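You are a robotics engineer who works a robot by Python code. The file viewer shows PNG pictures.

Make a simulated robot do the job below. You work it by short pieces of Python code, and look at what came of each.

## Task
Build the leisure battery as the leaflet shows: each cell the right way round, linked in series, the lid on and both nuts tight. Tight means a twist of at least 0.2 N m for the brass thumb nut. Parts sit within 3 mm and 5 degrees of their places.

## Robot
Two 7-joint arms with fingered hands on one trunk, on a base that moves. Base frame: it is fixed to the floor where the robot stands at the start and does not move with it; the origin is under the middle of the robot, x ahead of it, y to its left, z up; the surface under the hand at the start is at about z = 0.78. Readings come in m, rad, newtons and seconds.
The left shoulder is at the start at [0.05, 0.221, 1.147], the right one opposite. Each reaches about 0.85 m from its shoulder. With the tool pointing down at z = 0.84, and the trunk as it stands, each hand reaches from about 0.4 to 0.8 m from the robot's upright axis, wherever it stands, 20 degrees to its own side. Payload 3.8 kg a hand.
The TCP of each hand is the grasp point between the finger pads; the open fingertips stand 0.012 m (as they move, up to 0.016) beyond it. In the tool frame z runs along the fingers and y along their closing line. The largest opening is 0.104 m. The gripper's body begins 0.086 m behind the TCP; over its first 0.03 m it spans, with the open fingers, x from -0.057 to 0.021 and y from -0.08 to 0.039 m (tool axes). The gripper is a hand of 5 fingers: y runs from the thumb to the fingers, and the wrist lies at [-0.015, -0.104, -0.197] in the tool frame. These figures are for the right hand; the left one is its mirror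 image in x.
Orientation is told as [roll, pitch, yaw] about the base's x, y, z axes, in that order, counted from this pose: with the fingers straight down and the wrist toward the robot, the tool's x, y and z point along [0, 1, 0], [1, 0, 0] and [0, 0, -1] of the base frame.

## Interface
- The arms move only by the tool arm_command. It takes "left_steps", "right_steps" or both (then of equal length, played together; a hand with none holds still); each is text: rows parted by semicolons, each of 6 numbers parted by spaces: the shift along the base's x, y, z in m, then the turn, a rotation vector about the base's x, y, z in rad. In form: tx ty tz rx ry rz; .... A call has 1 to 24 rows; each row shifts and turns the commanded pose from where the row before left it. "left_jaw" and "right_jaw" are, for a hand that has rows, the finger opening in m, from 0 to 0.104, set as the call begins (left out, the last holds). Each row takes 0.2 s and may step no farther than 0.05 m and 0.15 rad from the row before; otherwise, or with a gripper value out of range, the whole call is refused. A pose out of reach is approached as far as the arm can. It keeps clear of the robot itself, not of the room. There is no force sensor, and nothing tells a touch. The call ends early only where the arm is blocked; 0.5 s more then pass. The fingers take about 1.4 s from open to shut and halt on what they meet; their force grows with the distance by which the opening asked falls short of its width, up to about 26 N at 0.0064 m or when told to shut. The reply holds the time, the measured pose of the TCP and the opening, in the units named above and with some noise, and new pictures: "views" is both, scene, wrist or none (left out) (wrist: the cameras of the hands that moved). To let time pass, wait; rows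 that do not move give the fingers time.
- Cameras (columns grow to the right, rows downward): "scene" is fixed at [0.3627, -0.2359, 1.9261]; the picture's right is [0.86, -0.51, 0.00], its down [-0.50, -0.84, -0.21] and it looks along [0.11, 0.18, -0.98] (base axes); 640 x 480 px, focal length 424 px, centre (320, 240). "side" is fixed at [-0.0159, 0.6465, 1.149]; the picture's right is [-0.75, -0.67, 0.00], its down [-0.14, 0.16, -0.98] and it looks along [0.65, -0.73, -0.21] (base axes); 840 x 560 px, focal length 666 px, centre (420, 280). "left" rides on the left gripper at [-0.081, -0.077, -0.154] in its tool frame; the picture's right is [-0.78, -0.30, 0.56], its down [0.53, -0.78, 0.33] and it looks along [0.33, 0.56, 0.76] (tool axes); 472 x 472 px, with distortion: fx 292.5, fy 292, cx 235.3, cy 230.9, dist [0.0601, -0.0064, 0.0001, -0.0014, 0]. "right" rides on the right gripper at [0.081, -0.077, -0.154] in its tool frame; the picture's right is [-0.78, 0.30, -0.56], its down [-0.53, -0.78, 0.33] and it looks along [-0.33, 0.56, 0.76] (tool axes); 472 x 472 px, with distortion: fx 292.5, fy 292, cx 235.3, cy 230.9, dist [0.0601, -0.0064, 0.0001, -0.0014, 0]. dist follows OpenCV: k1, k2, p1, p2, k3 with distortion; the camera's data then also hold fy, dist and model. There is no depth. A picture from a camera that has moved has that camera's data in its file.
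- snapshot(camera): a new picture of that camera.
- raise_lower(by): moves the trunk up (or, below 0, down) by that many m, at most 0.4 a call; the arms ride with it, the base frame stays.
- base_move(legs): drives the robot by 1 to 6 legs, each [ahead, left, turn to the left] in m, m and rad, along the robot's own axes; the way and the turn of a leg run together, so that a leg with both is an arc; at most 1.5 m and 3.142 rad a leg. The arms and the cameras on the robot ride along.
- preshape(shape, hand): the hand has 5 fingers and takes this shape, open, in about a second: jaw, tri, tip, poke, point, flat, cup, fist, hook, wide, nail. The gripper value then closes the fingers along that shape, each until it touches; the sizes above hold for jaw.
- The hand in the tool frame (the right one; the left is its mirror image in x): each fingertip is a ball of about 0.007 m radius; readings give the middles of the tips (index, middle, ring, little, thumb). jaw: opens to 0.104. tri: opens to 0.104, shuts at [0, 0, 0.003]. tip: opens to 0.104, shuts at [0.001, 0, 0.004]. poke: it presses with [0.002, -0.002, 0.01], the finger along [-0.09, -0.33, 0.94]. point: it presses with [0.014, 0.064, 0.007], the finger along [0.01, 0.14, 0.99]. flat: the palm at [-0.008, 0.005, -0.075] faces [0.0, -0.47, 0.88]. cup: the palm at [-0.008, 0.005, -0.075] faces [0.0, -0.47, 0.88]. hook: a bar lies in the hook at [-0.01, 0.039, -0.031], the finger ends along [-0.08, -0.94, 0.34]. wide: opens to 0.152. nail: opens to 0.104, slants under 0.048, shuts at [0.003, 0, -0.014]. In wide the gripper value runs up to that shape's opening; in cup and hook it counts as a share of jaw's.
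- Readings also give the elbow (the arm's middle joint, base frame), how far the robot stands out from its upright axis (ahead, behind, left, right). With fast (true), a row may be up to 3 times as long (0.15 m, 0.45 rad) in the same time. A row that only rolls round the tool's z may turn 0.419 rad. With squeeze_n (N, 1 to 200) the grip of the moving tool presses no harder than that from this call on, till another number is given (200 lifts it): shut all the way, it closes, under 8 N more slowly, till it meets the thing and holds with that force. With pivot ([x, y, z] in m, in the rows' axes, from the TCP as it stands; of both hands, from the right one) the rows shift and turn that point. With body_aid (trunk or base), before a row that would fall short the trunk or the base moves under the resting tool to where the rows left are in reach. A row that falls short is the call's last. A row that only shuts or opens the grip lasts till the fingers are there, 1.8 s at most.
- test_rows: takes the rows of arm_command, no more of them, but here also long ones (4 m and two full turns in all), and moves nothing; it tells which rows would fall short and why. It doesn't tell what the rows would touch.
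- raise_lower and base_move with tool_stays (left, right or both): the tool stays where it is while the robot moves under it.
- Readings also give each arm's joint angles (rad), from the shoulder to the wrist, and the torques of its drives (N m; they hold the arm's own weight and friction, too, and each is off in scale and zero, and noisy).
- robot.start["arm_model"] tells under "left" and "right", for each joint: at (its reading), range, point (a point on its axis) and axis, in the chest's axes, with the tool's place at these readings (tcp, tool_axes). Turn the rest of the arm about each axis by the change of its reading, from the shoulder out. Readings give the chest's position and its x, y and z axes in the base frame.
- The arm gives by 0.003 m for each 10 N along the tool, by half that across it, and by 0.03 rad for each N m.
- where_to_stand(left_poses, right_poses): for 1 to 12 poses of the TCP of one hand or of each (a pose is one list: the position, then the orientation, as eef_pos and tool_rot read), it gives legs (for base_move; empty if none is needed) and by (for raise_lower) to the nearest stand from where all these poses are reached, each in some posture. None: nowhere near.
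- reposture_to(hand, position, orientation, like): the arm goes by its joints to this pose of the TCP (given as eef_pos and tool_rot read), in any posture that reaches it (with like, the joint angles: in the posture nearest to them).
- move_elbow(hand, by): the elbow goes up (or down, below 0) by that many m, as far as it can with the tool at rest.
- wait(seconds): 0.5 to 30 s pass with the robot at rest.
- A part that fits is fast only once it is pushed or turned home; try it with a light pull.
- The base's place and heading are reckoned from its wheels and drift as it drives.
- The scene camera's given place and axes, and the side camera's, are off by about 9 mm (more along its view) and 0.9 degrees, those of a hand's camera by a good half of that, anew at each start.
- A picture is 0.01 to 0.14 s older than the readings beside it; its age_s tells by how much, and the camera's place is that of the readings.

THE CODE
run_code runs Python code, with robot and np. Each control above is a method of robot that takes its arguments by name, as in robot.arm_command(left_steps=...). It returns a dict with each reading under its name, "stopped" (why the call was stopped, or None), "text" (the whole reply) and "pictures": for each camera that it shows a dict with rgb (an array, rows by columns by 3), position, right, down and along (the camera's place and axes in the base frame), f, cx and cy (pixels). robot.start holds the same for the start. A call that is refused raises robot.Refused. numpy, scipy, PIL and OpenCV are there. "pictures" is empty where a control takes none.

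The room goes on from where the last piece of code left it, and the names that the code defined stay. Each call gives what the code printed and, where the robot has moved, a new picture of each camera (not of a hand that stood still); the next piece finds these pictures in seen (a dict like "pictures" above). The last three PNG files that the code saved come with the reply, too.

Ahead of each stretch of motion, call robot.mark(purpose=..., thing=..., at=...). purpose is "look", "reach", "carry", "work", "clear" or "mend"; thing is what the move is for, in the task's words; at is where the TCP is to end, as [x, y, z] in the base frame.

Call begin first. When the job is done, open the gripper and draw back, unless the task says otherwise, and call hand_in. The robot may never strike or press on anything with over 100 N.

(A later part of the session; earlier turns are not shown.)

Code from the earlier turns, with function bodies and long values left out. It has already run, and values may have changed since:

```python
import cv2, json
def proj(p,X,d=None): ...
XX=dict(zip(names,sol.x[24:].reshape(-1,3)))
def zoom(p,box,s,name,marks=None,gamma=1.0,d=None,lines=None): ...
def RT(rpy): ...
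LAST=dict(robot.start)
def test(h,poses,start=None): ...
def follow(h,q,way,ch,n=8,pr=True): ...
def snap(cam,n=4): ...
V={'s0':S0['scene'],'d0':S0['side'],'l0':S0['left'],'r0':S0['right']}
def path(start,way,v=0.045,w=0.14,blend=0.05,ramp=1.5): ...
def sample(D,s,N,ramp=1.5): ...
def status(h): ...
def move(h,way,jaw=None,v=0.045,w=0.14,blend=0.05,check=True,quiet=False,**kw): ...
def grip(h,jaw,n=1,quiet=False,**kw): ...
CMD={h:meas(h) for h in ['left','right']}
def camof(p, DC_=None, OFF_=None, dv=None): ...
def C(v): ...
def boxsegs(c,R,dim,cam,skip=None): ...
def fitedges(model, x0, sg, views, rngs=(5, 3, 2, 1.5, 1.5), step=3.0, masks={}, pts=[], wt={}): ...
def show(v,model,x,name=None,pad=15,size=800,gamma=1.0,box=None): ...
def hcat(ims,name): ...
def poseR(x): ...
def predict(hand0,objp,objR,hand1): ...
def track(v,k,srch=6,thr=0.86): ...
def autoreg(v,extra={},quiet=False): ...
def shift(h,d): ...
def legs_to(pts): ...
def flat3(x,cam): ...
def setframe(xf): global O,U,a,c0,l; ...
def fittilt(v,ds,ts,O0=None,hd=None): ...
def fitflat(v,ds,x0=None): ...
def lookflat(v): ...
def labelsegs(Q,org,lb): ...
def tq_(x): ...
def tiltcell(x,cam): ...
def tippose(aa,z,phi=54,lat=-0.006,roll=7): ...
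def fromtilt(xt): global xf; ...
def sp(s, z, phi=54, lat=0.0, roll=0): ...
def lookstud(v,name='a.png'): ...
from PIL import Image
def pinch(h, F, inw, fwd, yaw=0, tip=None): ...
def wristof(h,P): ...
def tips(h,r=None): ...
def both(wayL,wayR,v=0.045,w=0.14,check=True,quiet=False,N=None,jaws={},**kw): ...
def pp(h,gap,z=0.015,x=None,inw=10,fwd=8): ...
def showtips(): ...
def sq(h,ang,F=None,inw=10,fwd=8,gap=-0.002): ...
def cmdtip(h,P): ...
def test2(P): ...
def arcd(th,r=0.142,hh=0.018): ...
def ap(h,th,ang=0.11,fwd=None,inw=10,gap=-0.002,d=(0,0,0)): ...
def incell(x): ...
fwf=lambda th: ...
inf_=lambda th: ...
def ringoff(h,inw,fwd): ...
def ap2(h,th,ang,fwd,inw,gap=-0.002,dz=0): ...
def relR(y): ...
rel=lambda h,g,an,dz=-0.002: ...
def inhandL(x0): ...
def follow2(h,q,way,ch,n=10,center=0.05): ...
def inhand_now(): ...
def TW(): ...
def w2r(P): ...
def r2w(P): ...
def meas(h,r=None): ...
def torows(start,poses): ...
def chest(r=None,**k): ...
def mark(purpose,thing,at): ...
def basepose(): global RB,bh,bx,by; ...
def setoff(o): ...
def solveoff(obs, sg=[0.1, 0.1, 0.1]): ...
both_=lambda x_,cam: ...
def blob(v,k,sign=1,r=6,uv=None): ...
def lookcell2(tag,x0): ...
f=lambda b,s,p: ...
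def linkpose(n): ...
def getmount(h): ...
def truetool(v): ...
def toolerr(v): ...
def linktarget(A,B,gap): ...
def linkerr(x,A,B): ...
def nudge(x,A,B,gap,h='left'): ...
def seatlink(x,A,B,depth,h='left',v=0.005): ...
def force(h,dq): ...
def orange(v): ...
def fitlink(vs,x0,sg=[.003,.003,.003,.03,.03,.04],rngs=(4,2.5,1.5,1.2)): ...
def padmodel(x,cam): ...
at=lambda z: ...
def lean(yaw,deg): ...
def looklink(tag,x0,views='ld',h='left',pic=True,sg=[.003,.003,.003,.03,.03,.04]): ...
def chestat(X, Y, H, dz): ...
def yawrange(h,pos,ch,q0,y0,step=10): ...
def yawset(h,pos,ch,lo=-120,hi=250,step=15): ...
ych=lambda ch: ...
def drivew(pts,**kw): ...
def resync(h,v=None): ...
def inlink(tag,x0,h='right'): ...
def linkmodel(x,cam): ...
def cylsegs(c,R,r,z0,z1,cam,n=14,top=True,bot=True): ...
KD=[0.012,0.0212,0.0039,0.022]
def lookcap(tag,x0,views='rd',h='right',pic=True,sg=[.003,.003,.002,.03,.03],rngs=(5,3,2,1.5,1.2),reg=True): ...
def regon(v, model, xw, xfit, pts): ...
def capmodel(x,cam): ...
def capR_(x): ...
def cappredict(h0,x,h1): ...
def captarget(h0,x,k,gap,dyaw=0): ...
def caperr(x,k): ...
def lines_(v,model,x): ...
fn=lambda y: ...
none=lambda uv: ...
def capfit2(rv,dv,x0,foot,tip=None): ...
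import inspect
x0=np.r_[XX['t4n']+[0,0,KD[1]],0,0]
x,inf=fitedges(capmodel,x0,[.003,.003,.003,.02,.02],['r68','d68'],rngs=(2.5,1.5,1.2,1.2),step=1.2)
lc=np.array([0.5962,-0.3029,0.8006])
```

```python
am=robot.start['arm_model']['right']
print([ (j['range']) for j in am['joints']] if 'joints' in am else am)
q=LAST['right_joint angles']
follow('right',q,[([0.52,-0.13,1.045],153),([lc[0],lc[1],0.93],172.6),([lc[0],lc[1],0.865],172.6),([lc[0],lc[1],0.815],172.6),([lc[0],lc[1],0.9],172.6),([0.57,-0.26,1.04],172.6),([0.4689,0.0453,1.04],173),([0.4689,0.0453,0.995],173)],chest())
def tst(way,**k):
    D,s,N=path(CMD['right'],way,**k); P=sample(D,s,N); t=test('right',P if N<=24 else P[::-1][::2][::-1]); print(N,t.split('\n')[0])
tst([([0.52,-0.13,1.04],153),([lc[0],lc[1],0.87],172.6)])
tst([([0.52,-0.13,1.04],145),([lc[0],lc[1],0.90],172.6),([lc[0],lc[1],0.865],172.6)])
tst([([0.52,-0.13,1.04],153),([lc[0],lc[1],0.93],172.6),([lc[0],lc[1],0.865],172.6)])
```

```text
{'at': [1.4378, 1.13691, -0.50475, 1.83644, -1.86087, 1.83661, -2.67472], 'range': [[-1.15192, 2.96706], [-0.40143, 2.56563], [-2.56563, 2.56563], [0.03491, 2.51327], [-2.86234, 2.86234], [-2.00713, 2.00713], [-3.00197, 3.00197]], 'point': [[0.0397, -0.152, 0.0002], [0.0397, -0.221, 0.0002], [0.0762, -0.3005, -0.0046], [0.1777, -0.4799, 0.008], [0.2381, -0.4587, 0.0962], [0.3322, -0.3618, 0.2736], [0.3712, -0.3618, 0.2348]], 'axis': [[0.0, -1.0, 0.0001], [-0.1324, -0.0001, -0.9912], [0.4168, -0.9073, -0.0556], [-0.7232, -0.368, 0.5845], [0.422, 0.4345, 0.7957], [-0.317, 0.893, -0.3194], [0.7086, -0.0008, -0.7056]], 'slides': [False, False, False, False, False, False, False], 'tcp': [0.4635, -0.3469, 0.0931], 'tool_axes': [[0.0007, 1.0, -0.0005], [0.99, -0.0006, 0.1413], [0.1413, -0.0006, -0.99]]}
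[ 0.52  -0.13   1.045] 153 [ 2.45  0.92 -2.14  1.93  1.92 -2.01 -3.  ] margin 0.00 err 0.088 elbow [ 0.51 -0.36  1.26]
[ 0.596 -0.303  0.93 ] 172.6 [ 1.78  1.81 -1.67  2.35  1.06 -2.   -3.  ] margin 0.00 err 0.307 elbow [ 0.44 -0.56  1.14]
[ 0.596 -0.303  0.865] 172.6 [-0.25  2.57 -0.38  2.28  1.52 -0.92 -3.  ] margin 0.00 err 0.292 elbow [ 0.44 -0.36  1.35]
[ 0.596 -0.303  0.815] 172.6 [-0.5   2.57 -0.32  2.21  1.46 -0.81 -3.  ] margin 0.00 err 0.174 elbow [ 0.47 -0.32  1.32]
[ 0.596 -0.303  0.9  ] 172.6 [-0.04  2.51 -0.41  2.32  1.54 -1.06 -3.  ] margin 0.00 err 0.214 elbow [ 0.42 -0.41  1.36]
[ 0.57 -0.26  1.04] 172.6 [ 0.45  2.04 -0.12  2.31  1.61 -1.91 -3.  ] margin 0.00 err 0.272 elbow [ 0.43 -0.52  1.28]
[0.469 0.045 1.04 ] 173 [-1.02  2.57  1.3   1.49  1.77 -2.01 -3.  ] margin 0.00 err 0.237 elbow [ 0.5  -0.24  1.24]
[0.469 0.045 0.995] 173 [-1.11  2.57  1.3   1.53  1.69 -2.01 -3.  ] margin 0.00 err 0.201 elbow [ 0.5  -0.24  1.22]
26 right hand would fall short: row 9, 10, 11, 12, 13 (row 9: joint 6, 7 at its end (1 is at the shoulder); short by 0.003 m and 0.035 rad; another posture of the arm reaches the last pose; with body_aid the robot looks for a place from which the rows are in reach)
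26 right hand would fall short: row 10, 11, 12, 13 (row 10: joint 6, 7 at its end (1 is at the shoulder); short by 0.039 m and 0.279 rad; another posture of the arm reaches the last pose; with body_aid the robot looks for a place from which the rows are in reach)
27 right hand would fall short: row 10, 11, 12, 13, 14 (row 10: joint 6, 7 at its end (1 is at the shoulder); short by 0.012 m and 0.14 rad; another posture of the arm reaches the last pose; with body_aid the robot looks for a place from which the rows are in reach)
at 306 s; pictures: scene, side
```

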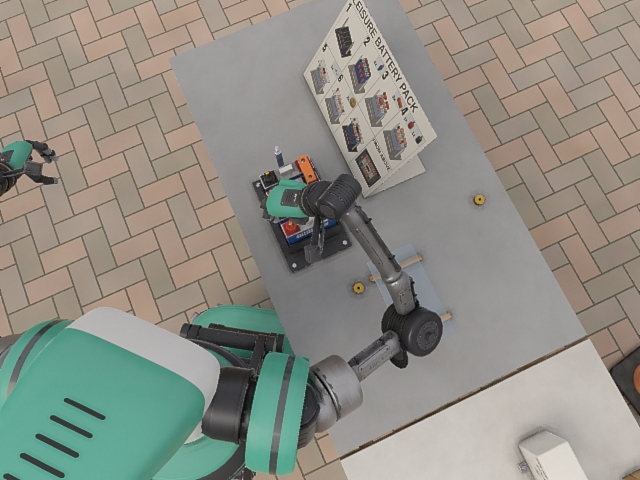

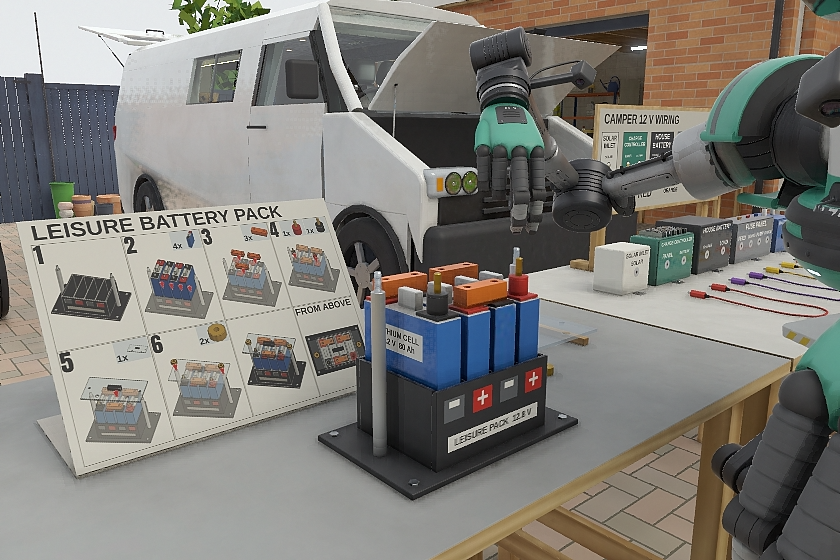

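```python
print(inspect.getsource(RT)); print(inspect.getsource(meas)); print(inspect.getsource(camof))
R0=np.array([[0,1,0],[1,0,0],[0,0,-1.]])
import types,dis
used=set()
def names(co):
    s=set(i.argval for i in dis.get_instructions(co) if i.opname=='LOAD_GLOBAL')
    for c in co.co_consts:
        if isinstance(c,types.CodeType): s|=names(c)
    return s
for k_,g_ in list(globals().items()):
    if isinstance(g_,types.FunctionType) and g_.__code__.co_filename.startswith('code'): used|=names(g_.__code__)
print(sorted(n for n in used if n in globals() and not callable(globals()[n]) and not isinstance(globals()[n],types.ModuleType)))
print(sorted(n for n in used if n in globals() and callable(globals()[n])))
status('right'); print(CMD['right'])
V['r68']['tool']=meas('right')
tst([([0.52,-0.13,1.045],153),([lc[0],lc[1],0.93],172.6),([lc[0],lc[1],0.865],172.6)],blend=0.06)
follow('right',LAST['right_joint angles'],[([0.52,-0.13,1.045],153),([lc[0],lc[1],0.93],172.6),([lc[0],lc[1],0.865],172.6),([lc[0],lc[1],0.815],172.6),([lc[0],lc[1],0.9],172.6),([0.57,-0.26,1.04],172.6),([0.4689,0.0453,1.04],173),([0.4689,0.0453,0.995],173)],chest())
```

```text
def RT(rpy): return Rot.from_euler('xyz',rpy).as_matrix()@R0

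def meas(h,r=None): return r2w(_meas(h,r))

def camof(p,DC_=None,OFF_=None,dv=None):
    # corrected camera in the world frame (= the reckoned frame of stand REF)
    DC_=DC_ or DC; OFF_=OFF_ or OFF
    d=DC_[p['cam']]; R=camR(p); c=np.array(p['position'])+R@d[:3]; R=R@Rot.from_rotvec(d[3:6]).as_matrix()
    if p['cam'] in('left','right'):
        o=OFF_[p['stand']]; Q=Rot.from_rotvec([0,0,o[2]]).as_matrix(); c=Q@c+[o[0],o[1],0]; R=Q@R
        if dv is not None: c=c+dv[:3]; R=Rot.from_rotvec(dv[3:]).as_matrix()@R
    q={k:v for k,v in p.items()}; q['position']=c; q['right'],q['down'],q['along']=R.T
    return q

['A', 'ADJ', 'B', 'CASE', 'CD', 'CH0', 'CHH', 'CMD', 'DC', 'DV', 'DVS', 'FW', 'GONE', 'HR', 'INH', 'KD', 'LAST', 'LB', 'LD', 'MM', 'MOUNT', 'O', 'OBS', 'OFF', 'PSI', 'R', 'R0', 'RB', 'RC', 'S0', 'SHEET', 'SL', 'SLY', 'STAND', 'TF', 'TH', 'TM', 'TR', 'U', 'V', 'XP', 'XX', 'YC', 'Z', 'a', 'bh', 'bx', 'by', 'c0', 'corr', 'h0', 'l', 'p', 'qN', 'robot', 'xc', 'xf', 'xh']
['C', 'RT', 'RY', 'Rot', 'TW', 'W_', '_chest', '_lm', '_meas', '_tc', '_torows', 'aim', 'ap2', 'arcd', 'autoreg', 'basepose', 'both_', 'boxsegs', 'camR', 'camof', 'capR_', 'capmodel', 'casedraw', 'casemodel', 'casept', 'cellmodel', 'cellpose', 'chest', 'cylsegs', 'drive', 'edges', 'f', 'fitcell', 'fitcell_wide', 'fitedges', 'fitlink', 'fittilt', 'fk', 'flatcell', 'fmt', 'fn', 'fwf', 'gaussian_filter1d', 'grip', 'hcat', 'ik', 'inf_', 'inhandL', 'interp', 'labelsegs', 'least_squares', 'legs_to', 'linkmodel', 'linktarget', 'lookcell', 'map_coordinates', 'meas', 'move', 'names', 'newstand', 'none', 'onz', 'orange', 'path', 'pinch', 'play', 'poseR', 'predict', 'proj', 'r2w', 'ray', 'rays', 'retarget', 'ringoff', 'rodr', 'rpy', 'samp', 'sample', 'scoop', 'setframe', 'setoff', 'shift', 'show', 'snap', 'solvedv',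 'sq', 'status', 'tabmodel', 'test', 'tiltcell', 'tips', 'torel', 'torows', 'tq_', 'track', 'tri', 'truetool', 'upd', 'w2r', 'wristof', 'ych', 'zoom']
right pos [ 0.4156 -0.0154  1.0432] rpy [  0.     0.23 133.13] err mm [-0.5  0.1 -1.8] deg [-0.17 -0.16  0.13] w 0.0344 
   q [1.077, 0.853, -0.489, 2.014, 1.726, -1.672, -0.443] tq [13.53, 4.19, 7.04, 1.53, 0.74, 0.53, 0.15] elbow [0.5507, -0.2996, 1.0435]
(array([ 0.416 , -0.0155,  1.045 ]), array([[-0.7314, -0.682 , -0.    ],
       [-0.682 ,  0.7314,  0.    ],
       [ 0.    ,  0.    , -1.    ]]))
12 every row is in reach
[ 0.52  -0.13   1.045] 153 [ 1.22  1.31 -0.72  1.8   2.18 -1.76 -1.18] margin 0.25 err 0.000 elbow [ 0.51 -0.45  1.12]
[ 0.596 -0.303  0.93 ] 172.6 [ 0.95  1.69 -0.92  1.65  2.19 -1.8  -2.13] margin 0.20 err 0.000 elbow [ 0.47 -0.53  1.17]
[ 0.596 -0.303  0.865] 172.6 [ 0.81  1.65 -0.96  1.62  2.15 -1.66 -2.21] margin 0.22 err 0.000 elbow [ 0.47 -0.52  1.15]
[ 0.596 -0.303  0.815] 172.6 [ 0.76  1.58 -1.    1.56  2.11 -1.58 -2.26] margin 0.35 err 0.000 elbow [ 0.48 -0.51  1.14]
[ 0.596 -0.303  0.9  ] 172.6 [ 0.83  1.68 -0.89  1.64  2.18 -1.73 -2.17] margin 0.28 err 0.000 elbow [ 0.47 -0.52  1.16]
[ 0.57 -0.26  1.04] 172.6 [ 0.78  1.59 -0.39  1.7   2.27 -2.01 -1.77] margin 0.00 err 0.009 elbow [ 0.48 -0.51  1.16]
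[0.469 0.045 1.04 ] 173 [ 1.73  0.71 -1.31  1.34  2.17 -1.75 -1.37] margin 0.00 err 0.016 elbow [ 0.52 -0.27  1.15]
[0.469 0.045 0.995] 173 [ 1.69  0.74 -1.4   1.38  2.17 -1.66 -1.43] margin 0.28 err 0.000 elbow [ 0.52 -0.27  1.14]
at 306 s; pictures: scene, side
```

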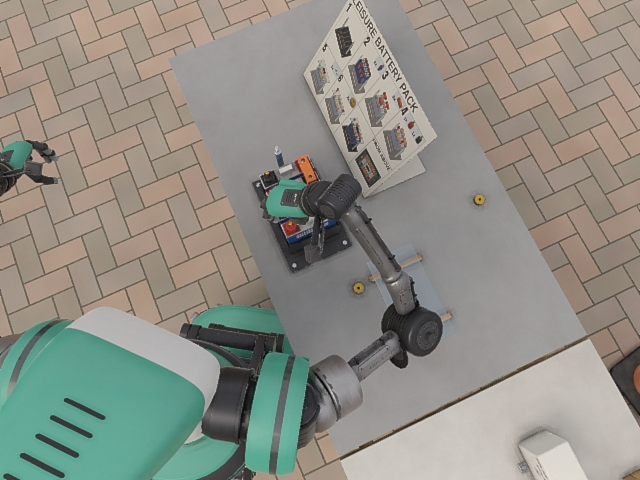

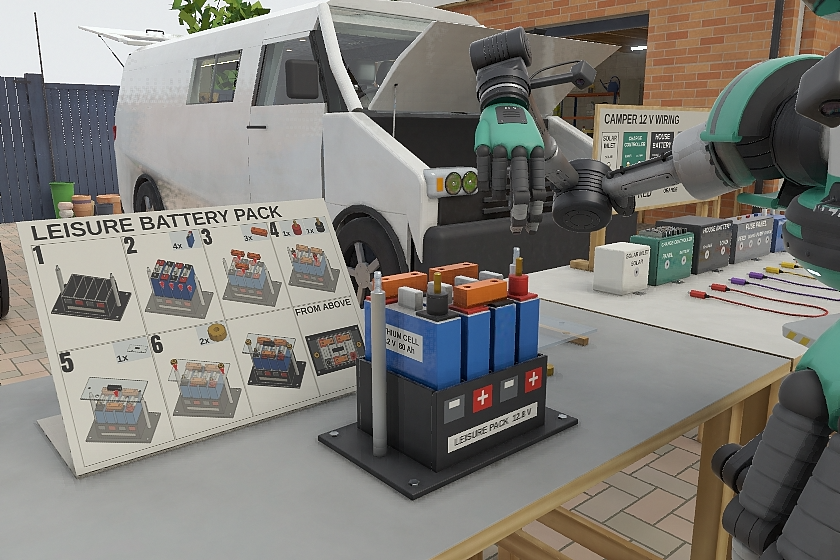

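```python
mark('reach','lid',[lc[0],lc[1],0.815])
r=move('right',[([0.52,-0.13,1.045],153),([lc[0],lc[1],0.93],172.6),([lc[0],lc[1],0.865],172.6)],jaw=0.045,blend=0.06)
V['r69']=snap('right',6); V['d69']=snap('side',4)
autoreg('r69'); toolerr('r69')
zoom(V['r69'],(0,0,472,472),2,'a.png',marks=proj(C('r69'),np.array([XX[k] for k in ['lh1','lh2','lh3','lh4','n1']])))
```

```text
t 308.4 rows 12
right pos [ 0.5955 -0.3046  0.8629] rpy [  0.11   0.4  172.77] err mm [-0.7 -1.7 -2.1] deg [-0.16 -0.38  0.17] w 0.0443 
   q [0.475, 1.684, -0.661, 1.625, 2.185, -1.623, -2.232] tq [7.29, 16.91, 8.01, 0.13, 1.08, -0.5, 0.18] elbow [0.5184, -0.4743, 1.1676]
no registration r69 []
r69 true-cmd mm [-1.9 -2.5 -0.3] deg [-0.31 -0.25  0.1 ]
at 308 s; pictures: scene, right, side, a.png
```

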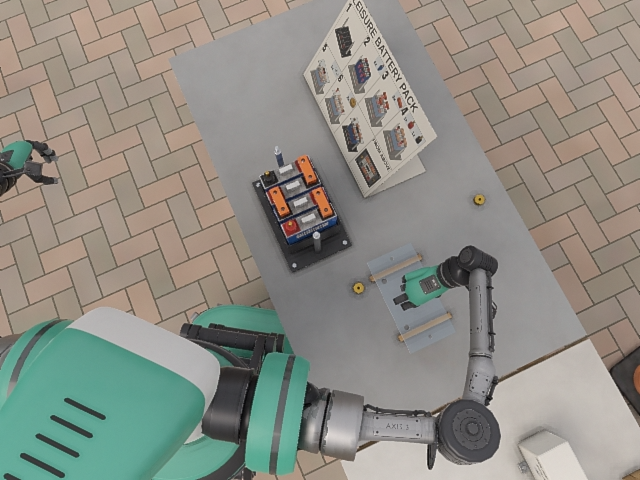

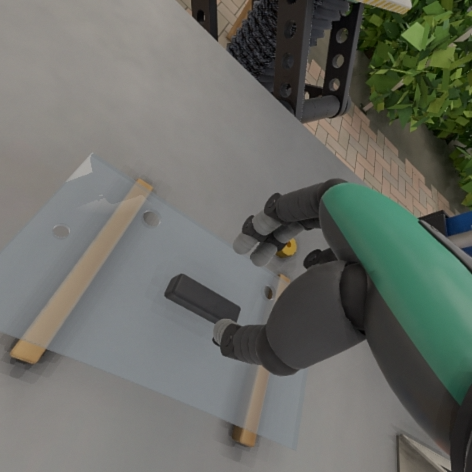

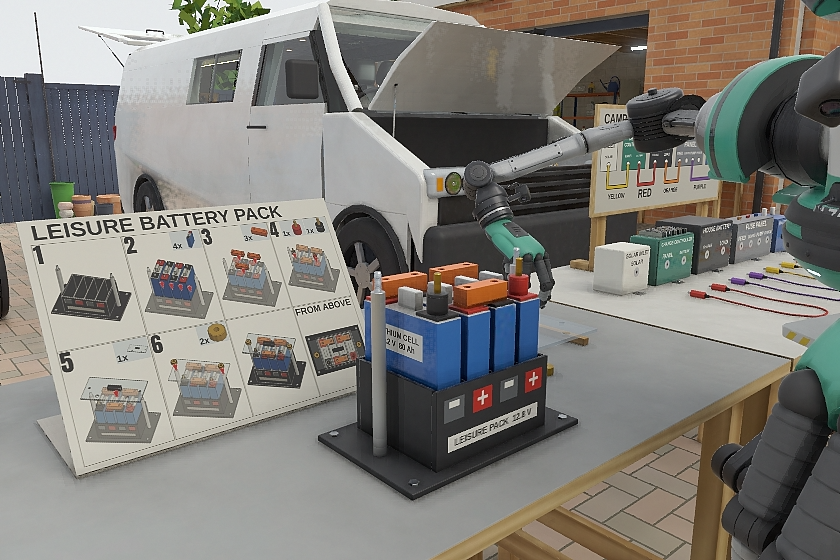

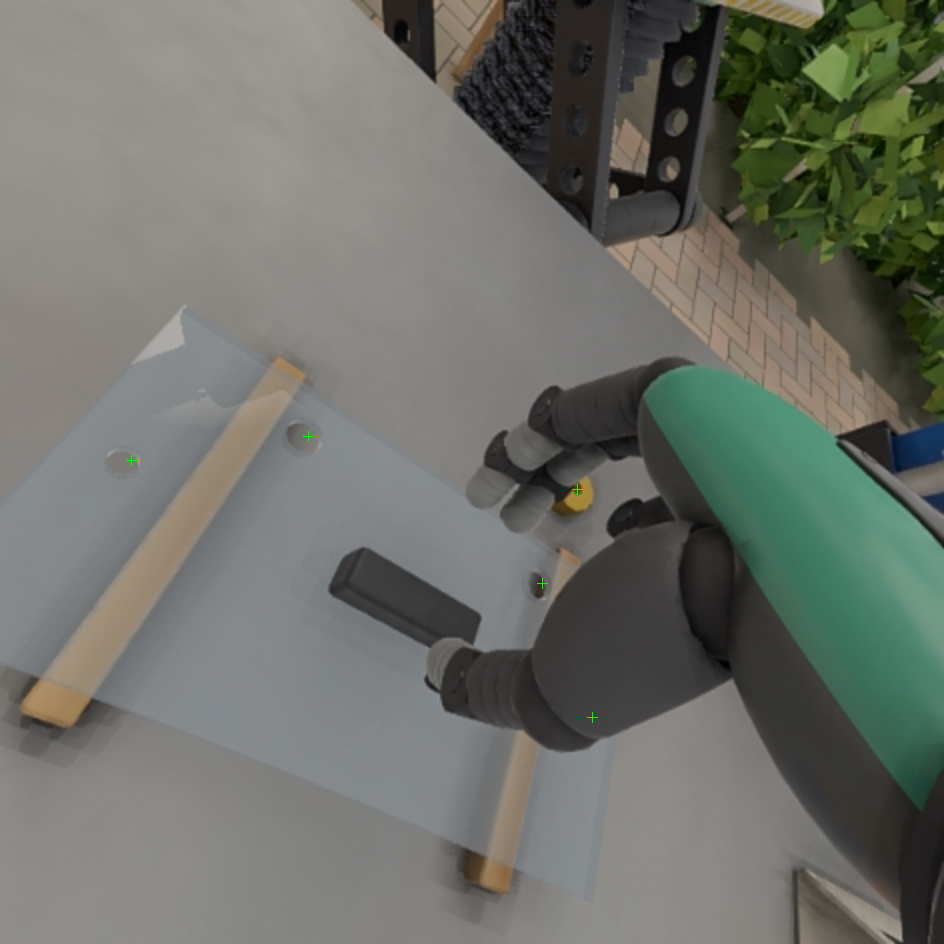

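```python
V['s69']=snap('scene',6)
zoom(V['r69'],(35,190,175,260),7,'a.png',gamma=1.0)
zoom(V['r69'],(150,255,290,350),7,'b.png',gamma=0.6)
zoom(V['s69'],(240,130,470,370),4,'c.png')
```

```text
at 308 s; pictures: a.png, b.png, c.png
```

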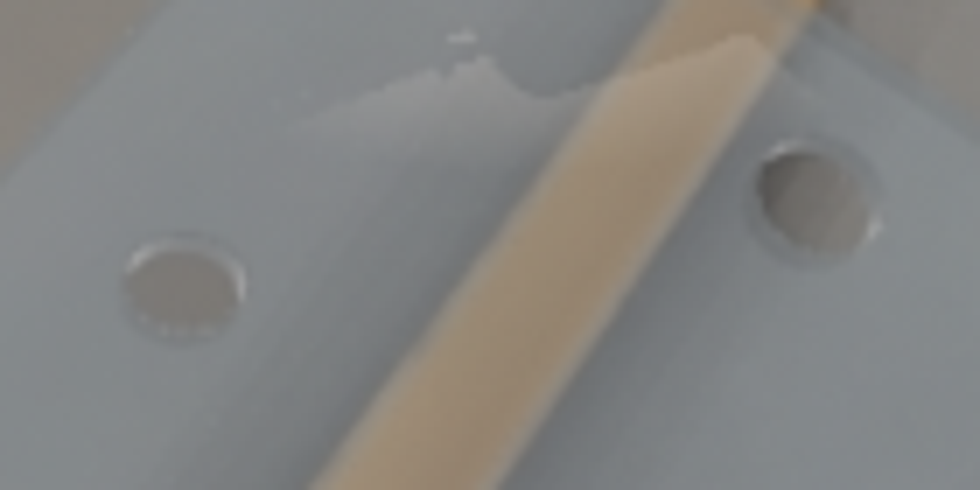

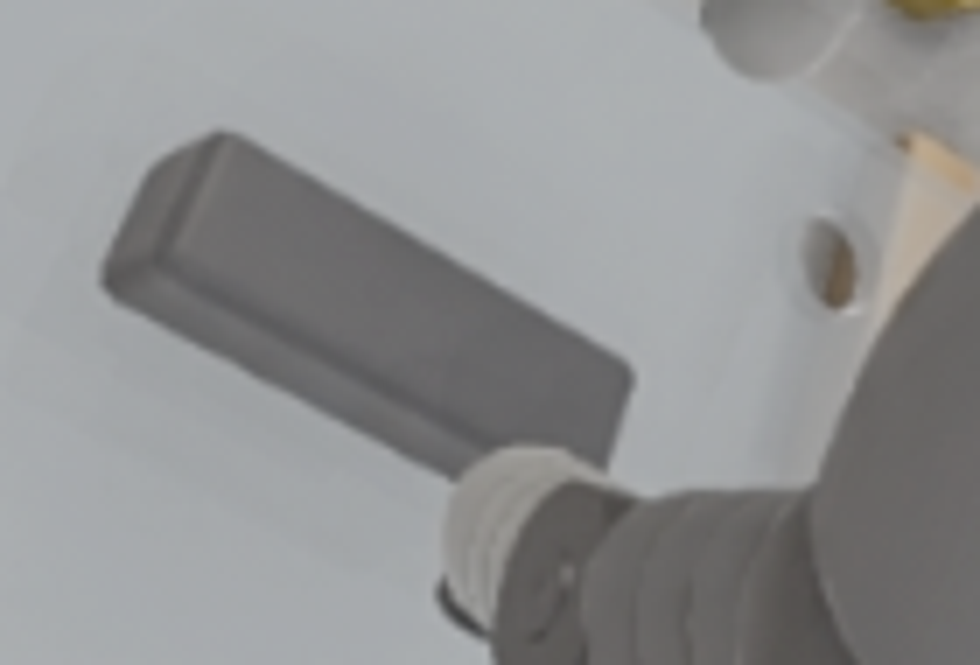

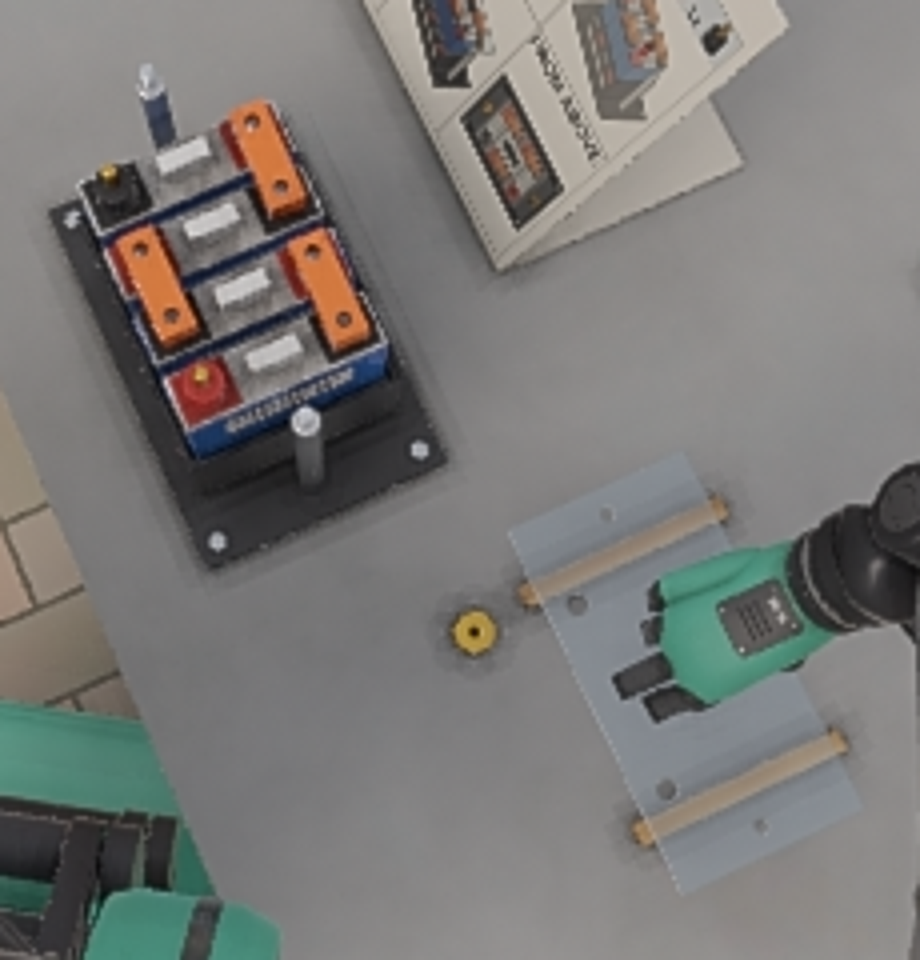

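```python
def ringsegs(c,R,r,n=12):
    ts=np.linspace(0,2*np.pi,n+1); k=1/np.sqrt(np.cos(np.pi/n)); P=[c+R@[k*r*np.cos(t),k*r*np.sin(t),0] for t in ts]
    return [(a,b,True) for a,b in zip(P,P[1:])]
# lid frame: x across (away from the robot), y along, z up, origin at the middle of the top
LDIM=np.array([0.132,0.26,0.005, 0.018,0.056,0.016, 0.112,0.0055, 0.044,0.066,0.0075])
def lidmodel(x,cam,holes=True,handle=True,plate=True):
    d=x[6:] if len(x)>6 else LDIM; R=poseR(x); S=[]; e=R.T@(np.array(cam)-x[:3])
    if plate:
        hx,hy=d[0]/2,d[1]/2
        for A,B,near in [((-hx,-hy),(-hx,hy),e[0]<-hx),((hx,-hy),(hx,hy),e[0]>hx),((-hx,-hy),(hx,-hy),e[1]<-hy),((-hx,hy),(hx,hy),e[1]>hy)]:
            z=-d[2] if near else 0
            S.append((x[:3]+R@[*A,z],x[:3]+R@[*B,z],True))
    if handle: S+=boxsegs(x[:3]+R@[0,0,d[5]/2],R,d[3:6],cam)
    if holes:
        for c,r_ in [((0,d[6]),d[7]),((0,-d[6]),d[7]),((-d[8],d[9]),d[10]),((-d[8],-d[9]),d[10])]:
            c3=np.array([*c,0.]); u=(e-c3)[:2]; u/=np.linalg.norm(u); n=12; k=1/np.sqrt(np.cos(np.pi/n)); ts=np.arctan2(u[1],u[0])+np.linspace(0,2*np.pi,n+1)+np.pi/2
            for i,(t0,t1) in enumerate(zip(ts,ts[1:])):
                z=-d[2] if i<n/2 else 0   # the far rim is bounded by the lower edge
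                S.append((x[:3]+R@(c3+[k*r_*np.cos(t0),k*r_*np.sin(t0),z]),x[:3]+R@(c3+[k*r_*np.cos(t1),k*r_*np.sin(t1),z]),True))
    return S
def nohand(uv):
    poly=np.array([[228,250],[250,205],[320,175],[472,250],[472,472],[365,340],[290,380],[212,355],[208,320],[240,314],[262,325],[280,290],[262,272]],np.float32)
    return np.array([cv2.pointPolygonTest(poly,(float(u),float(v)),False)<0 for u,v in uv])
xl0=np.r_[lc[0]+0.001,lc[1]-0.002,0.8006,0,0,np.radians(-7.44),LDIM]
sgl=np.r_[.004,.004,.001,.003,.003,.02, .004,.004,.001,.002,.004,.003,.0003,.001,.001,.001,.001]
xl,inf=fitedges(lidmodel,xl0,sgl,['r69'],rngs=(5,3,2,1.5),step=2.5,masks={'r69':nohand})
print(xl.round(4),np.degrees(xl[5]),inf['n'])
show('r69',lidmodel,xl,'a.png',box=(0,130,330,472),size=1000)
show('s69',lidmodel,xl,'b.png',size=700)
```

```text
[ 0.5962 -0.3048  0.8015  0.0007 -0.0005 -0.124   0.1325  0.2578  0.0055  0.0175  0.0584  0.0152  0.1121  0.0045  0.044   0.066   0.0073] -7.10725161332924 {'r69': (207, 158, 0.16)}
at 308 s; pictures: a.png, b.png
```

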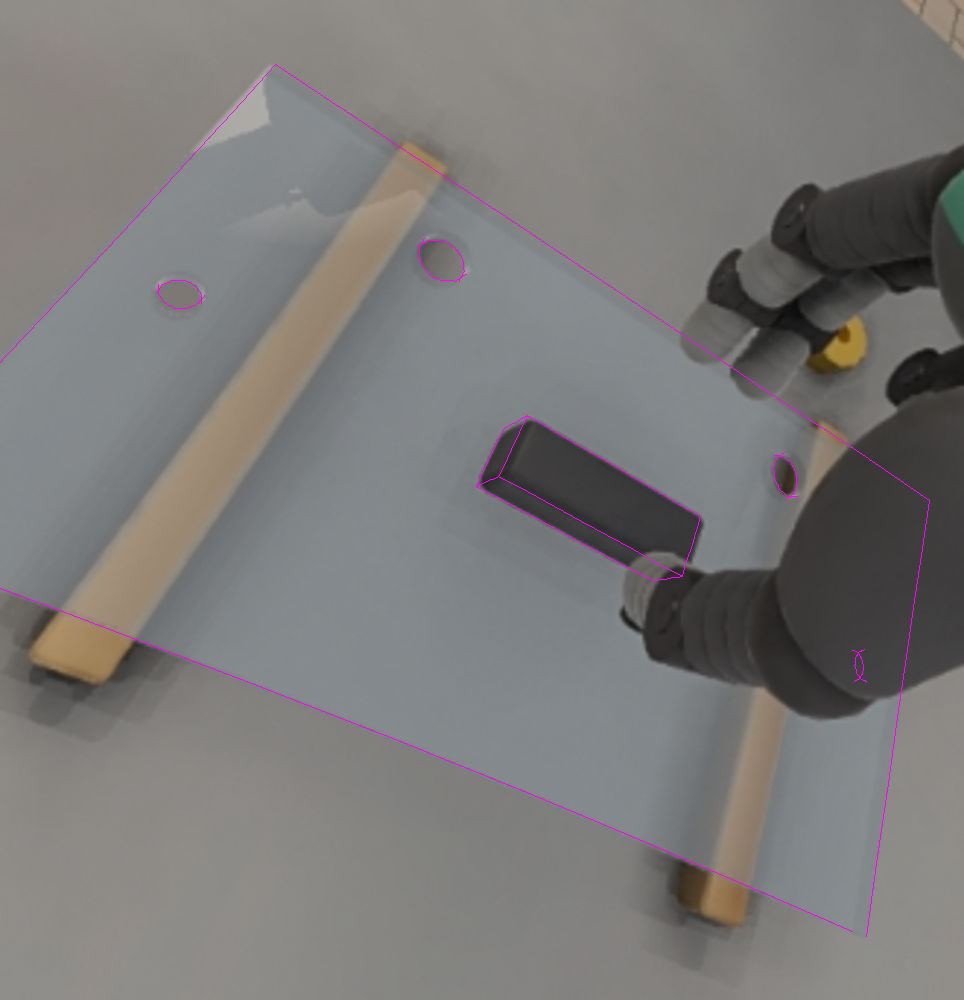

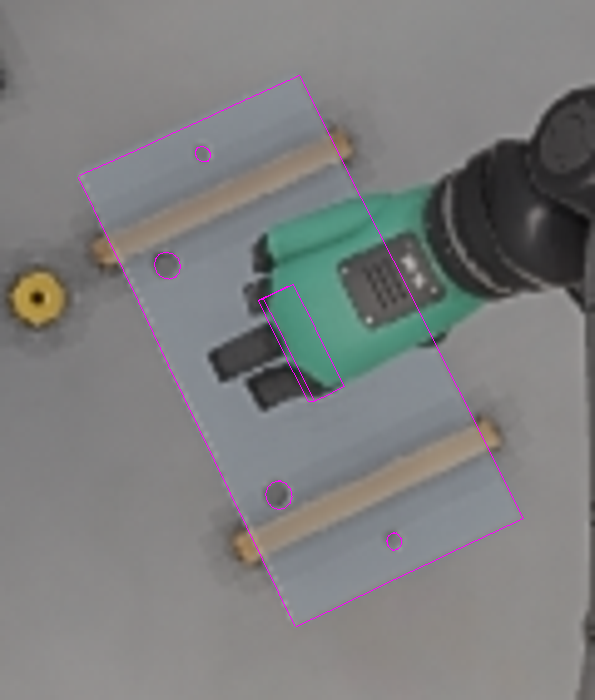

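```python
LDIM=xl[6:].copy(); LDIM[2]=0.005; LDIM[7]=0.0047
tp_,tR_=truetool('r69')
print([k for k in LAST if k.startswith('right')])
e_=tp_-CMD['right'][0]
tgt=np.array([xl[0],xl[1],xl[2]+0.0137])-e_
print(tgt)
mark('reach','lid',tgt)
r=move('right',[(tgt+[0,0,0.02],172.8),(tgt,172.8)],jaw=0.036,v=0.02,blend=0.01)
V['r70']=snap('right',6); toolerr('r70')
x70,inf=fitedges(lidmodel,xl[:6],[.004,.004,.003,.005,.005,.02],['r70'],rngs=(5,3,2,1.5),step=2.5,masks={'r70':nohand})
tp_,tR_=truetool('r70'); print(x70,inf['n'],'lid in hand',tR_.T@(x70[:3]-tp_))
show('r70',lidmodel,x70,'a.png',box=(0,100,400,472),size=1000)
```

```text
['right_eef_pos', 'right_tool_rot', 'right_width', 'right_shape', 'right_fingertips', 'right_joint angles', 'right_joint torques', 'right_elbow', "right joints allow a turn about the tool's z of"]
[ 0.598  -0.3023  0.8155]
t 309.6 rows 4
right pos [ 0.5968 -0.3044  0.8142] rpy [  0.23   0.4  172.77] err mm [-1.2 -2.1 -1.3] deg [-0.28 -0.37 -0.03] w 0.0353 
   q [0.442, 1.583, -0.686, 1.56, 2.103, -1.576, -2.264] tq [7.2, 17.29, 7.88, 0.69, 1.15, -0.53, 0.14] elbow [0.5205, -0.4698, 1.1331]
r70 true-cmd mm [-2.  -3.  -0.5] deg [-0.33 -0.26  0.01]
[ 0.5967 -0.3057  0.804   0.0153  0.0129 -0.1246] {'r70': (201, 170, 0.14)} lid in hand [ 0.0003 -0.0007  0.011 ]
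at 310 s; pictures: scene, right, side, a.png
```

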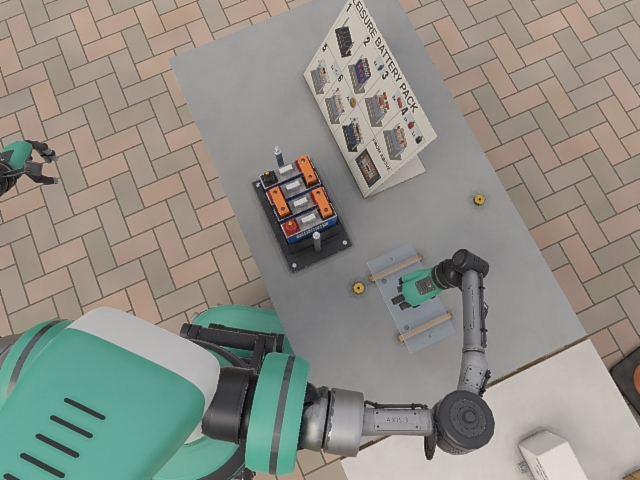

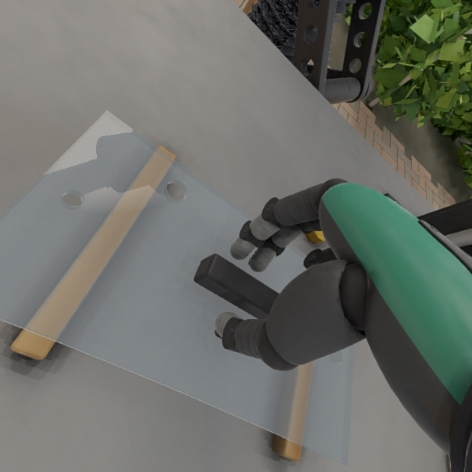

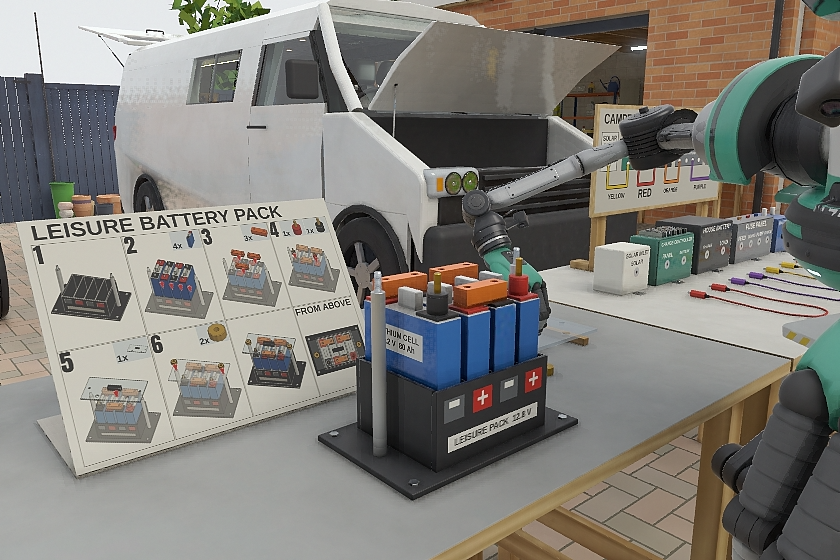

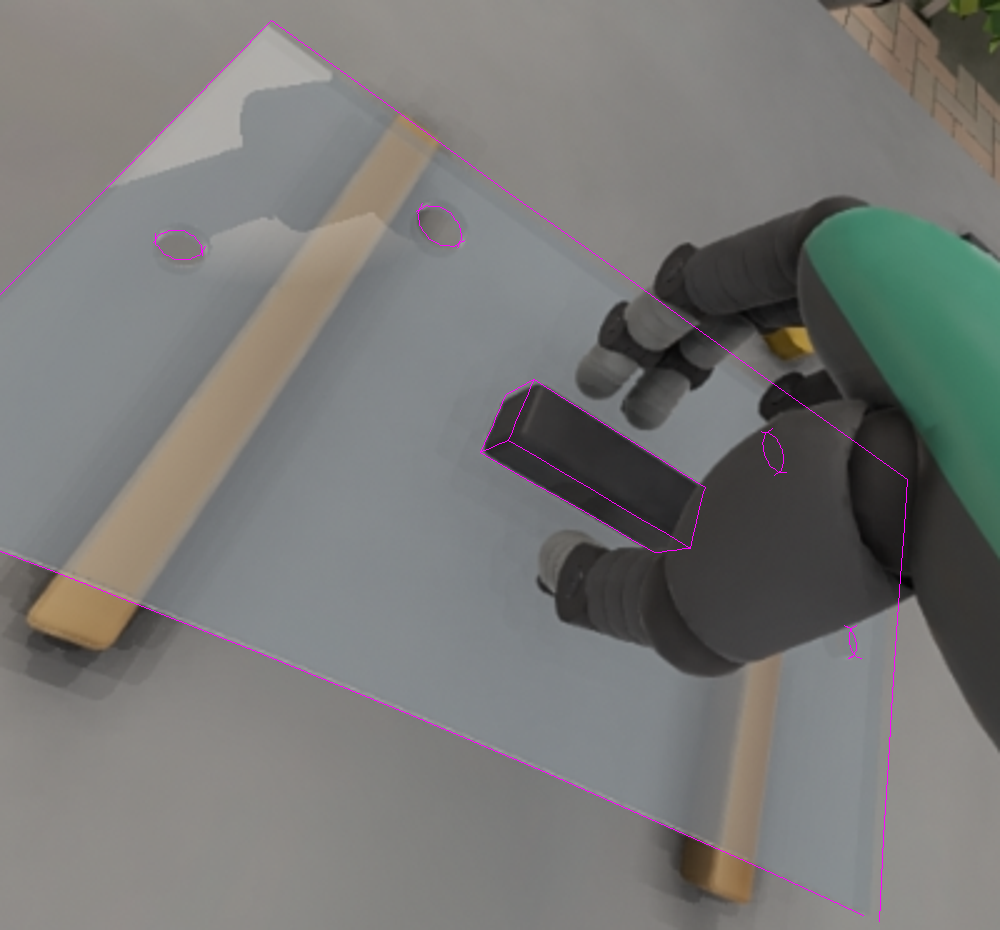

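```python
r=grip('right',0.0,1,squeeze_n=200)
print(LAST['right_fingertips'])
V['r71']=snap('right',4)
assert LAST['right_width']>0.011
mark('carry','lid',[0.4689,0.0453,0.998])
r=move('right',[shift('right',[0,0,0.03])],v=0.012)
V['r72']=snap('right',6); V['d72']=snap('side',4)
def lidfit(vs,x0,sg=[.004,.004,.003,.03,.03,.02],**k):
    rv=vs[0]
    x,inf=fitedges(lidmodel,x0,sg,vs,rngs=k.pop('rngs',(6,4,2,1.5)),step=2.5,masks={rv:nohand},**k)
    tp,tR=truetool(rv); print(rv,x[:3].round(4),np.degrees(x[3:6]).round(2),inf['n'],'lid in hand',(tR.T@(x[:3]-tp)*1000).round(1)); return x
x71=lidfit(['r71'],x70)
x72=lidfit(['r72'],predict(truetool('r71'),x71[:3],poseR(x71),truetool('r72')))
show('r72',lidmodel,x72,'a.png',box=(0,100,400,472),size=1000)
```

```text
t 311.1 rows 1
right pos [ 0.5978 -0.3039  0.8146] rpy [  0.23   0.4  172.66] err mm [-0.2 -1.6 -0.9] deg [-0.28 -0.37 -0.14] w 0.0132 
   q [0.442, 1.585, -0.686, 1.56, 2.105, -1.576, -2.264] tq [7.6, 16.23, 8.24, 0.32, 1.29, -0.56, 0.09] elbow [0.5205, -0.4698, 1.1331]
[[0.0093, 0.0133, 0.0046], [-0.009, 0.0133, 0.0028], [-0.0254, -0.007, -0.0576], [-0.0362, -0.0076, -0.0646], [-0.0001, -0.0137, 0.0024]]
t 312.5 rows 5
right pos [ 0.597  -0.3033  0.8446] rpy [  0.23   0.4  172.77] err mm [-1.  -1.  -0.9] deg [-0.28 -0.37 -0.03] w 0.0104 
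   q [0.463, 1.641, -0.663, 1.597, 2.15, -1.611, -2.241] tq [8.67, 16.75, 9.13, -0.09, 1.22, -0.86, 0.17] elbow [0.518, -0.4728, 1.154]
r71 [ 0.5981 -0.3043  0.8034] [ 0.95  0.32 -7.19] {'r71': (186, 141, 0.18)} lid in hand [ 0.4 -0.6 11.6]
r72 [ 0.5985 -0.3045  0.8331] [ 1.8  -0.66 -7.35] {'r72': (170, 144, 0.11)} lid in hand [-0.3 -0.3 12. ]
at 313 s; pictures: scene, right, side, a.png
```

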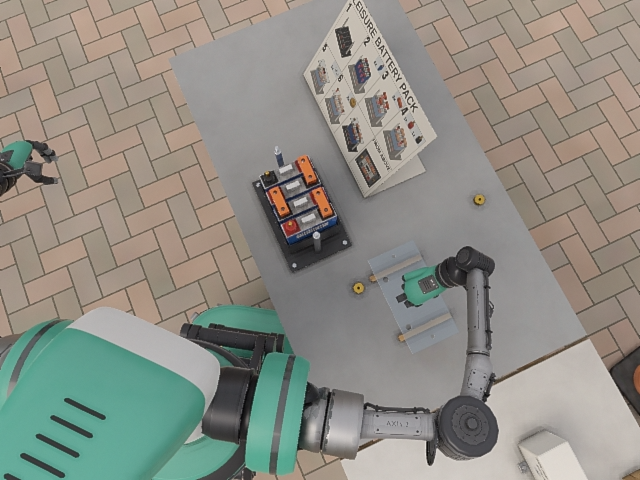

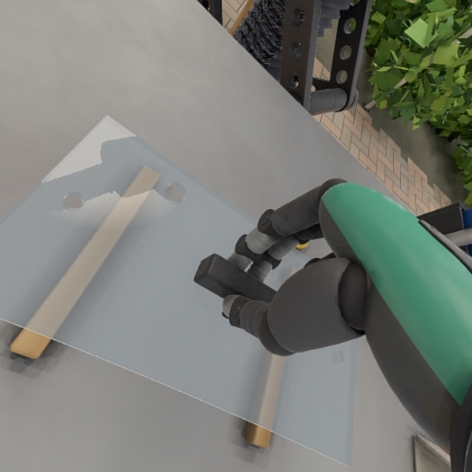

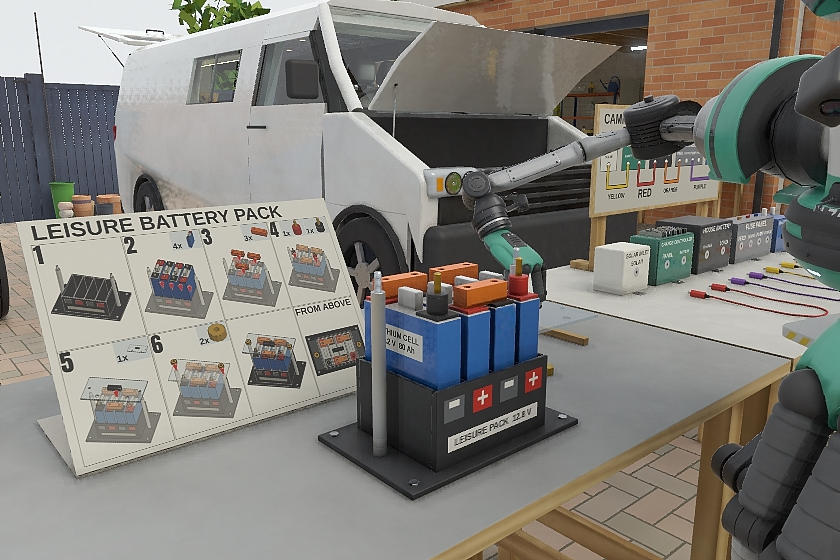

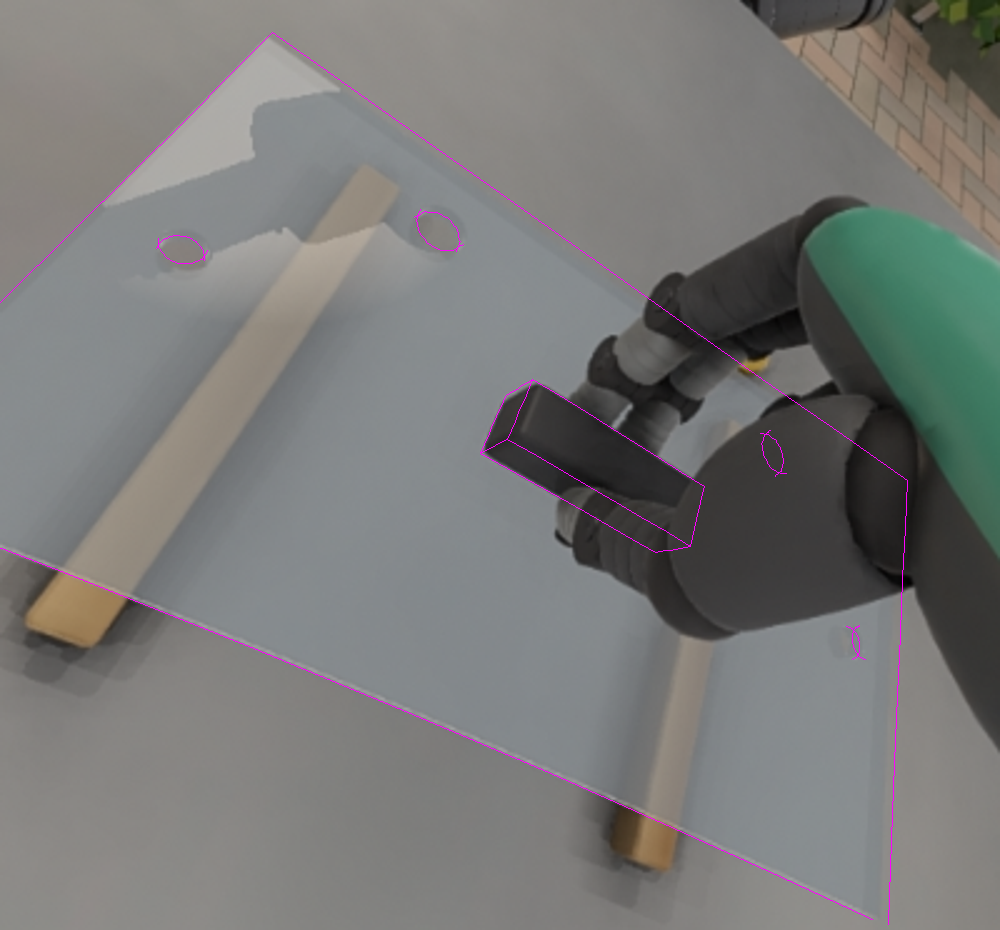

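```python
print(LAST['right_fingertips'])
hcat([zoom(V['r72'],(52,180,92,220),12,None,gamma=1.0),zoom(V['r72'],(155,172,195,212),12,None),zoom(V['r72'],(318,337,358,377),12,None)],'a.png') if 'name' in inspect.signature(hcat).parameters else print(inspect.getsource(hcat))
def enh(v,box,s):
    im=np.array(zoom(V[v],box,s,None)).astype(float); m=np.median(im.reshape(-1,3),0)
    return Image.fromarray(np.clip((im-m)*5+128,0,255).astype(np.uint8))
hcat([enh('r72',(52,180,92,220),12),enh('r72',(155,172,195,212),12),enh('r72',(318,337,358,377),12)],'b.png')
enh('r72',(280,330,400,472),6).save('c.png')
```

```text
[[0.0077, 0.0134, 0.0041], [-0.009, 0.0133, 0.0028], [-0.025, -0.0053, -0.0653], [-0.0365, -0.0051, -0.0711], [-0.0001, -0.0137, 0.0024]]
at 313 s; pictures: a.png, b.png, c.png
```

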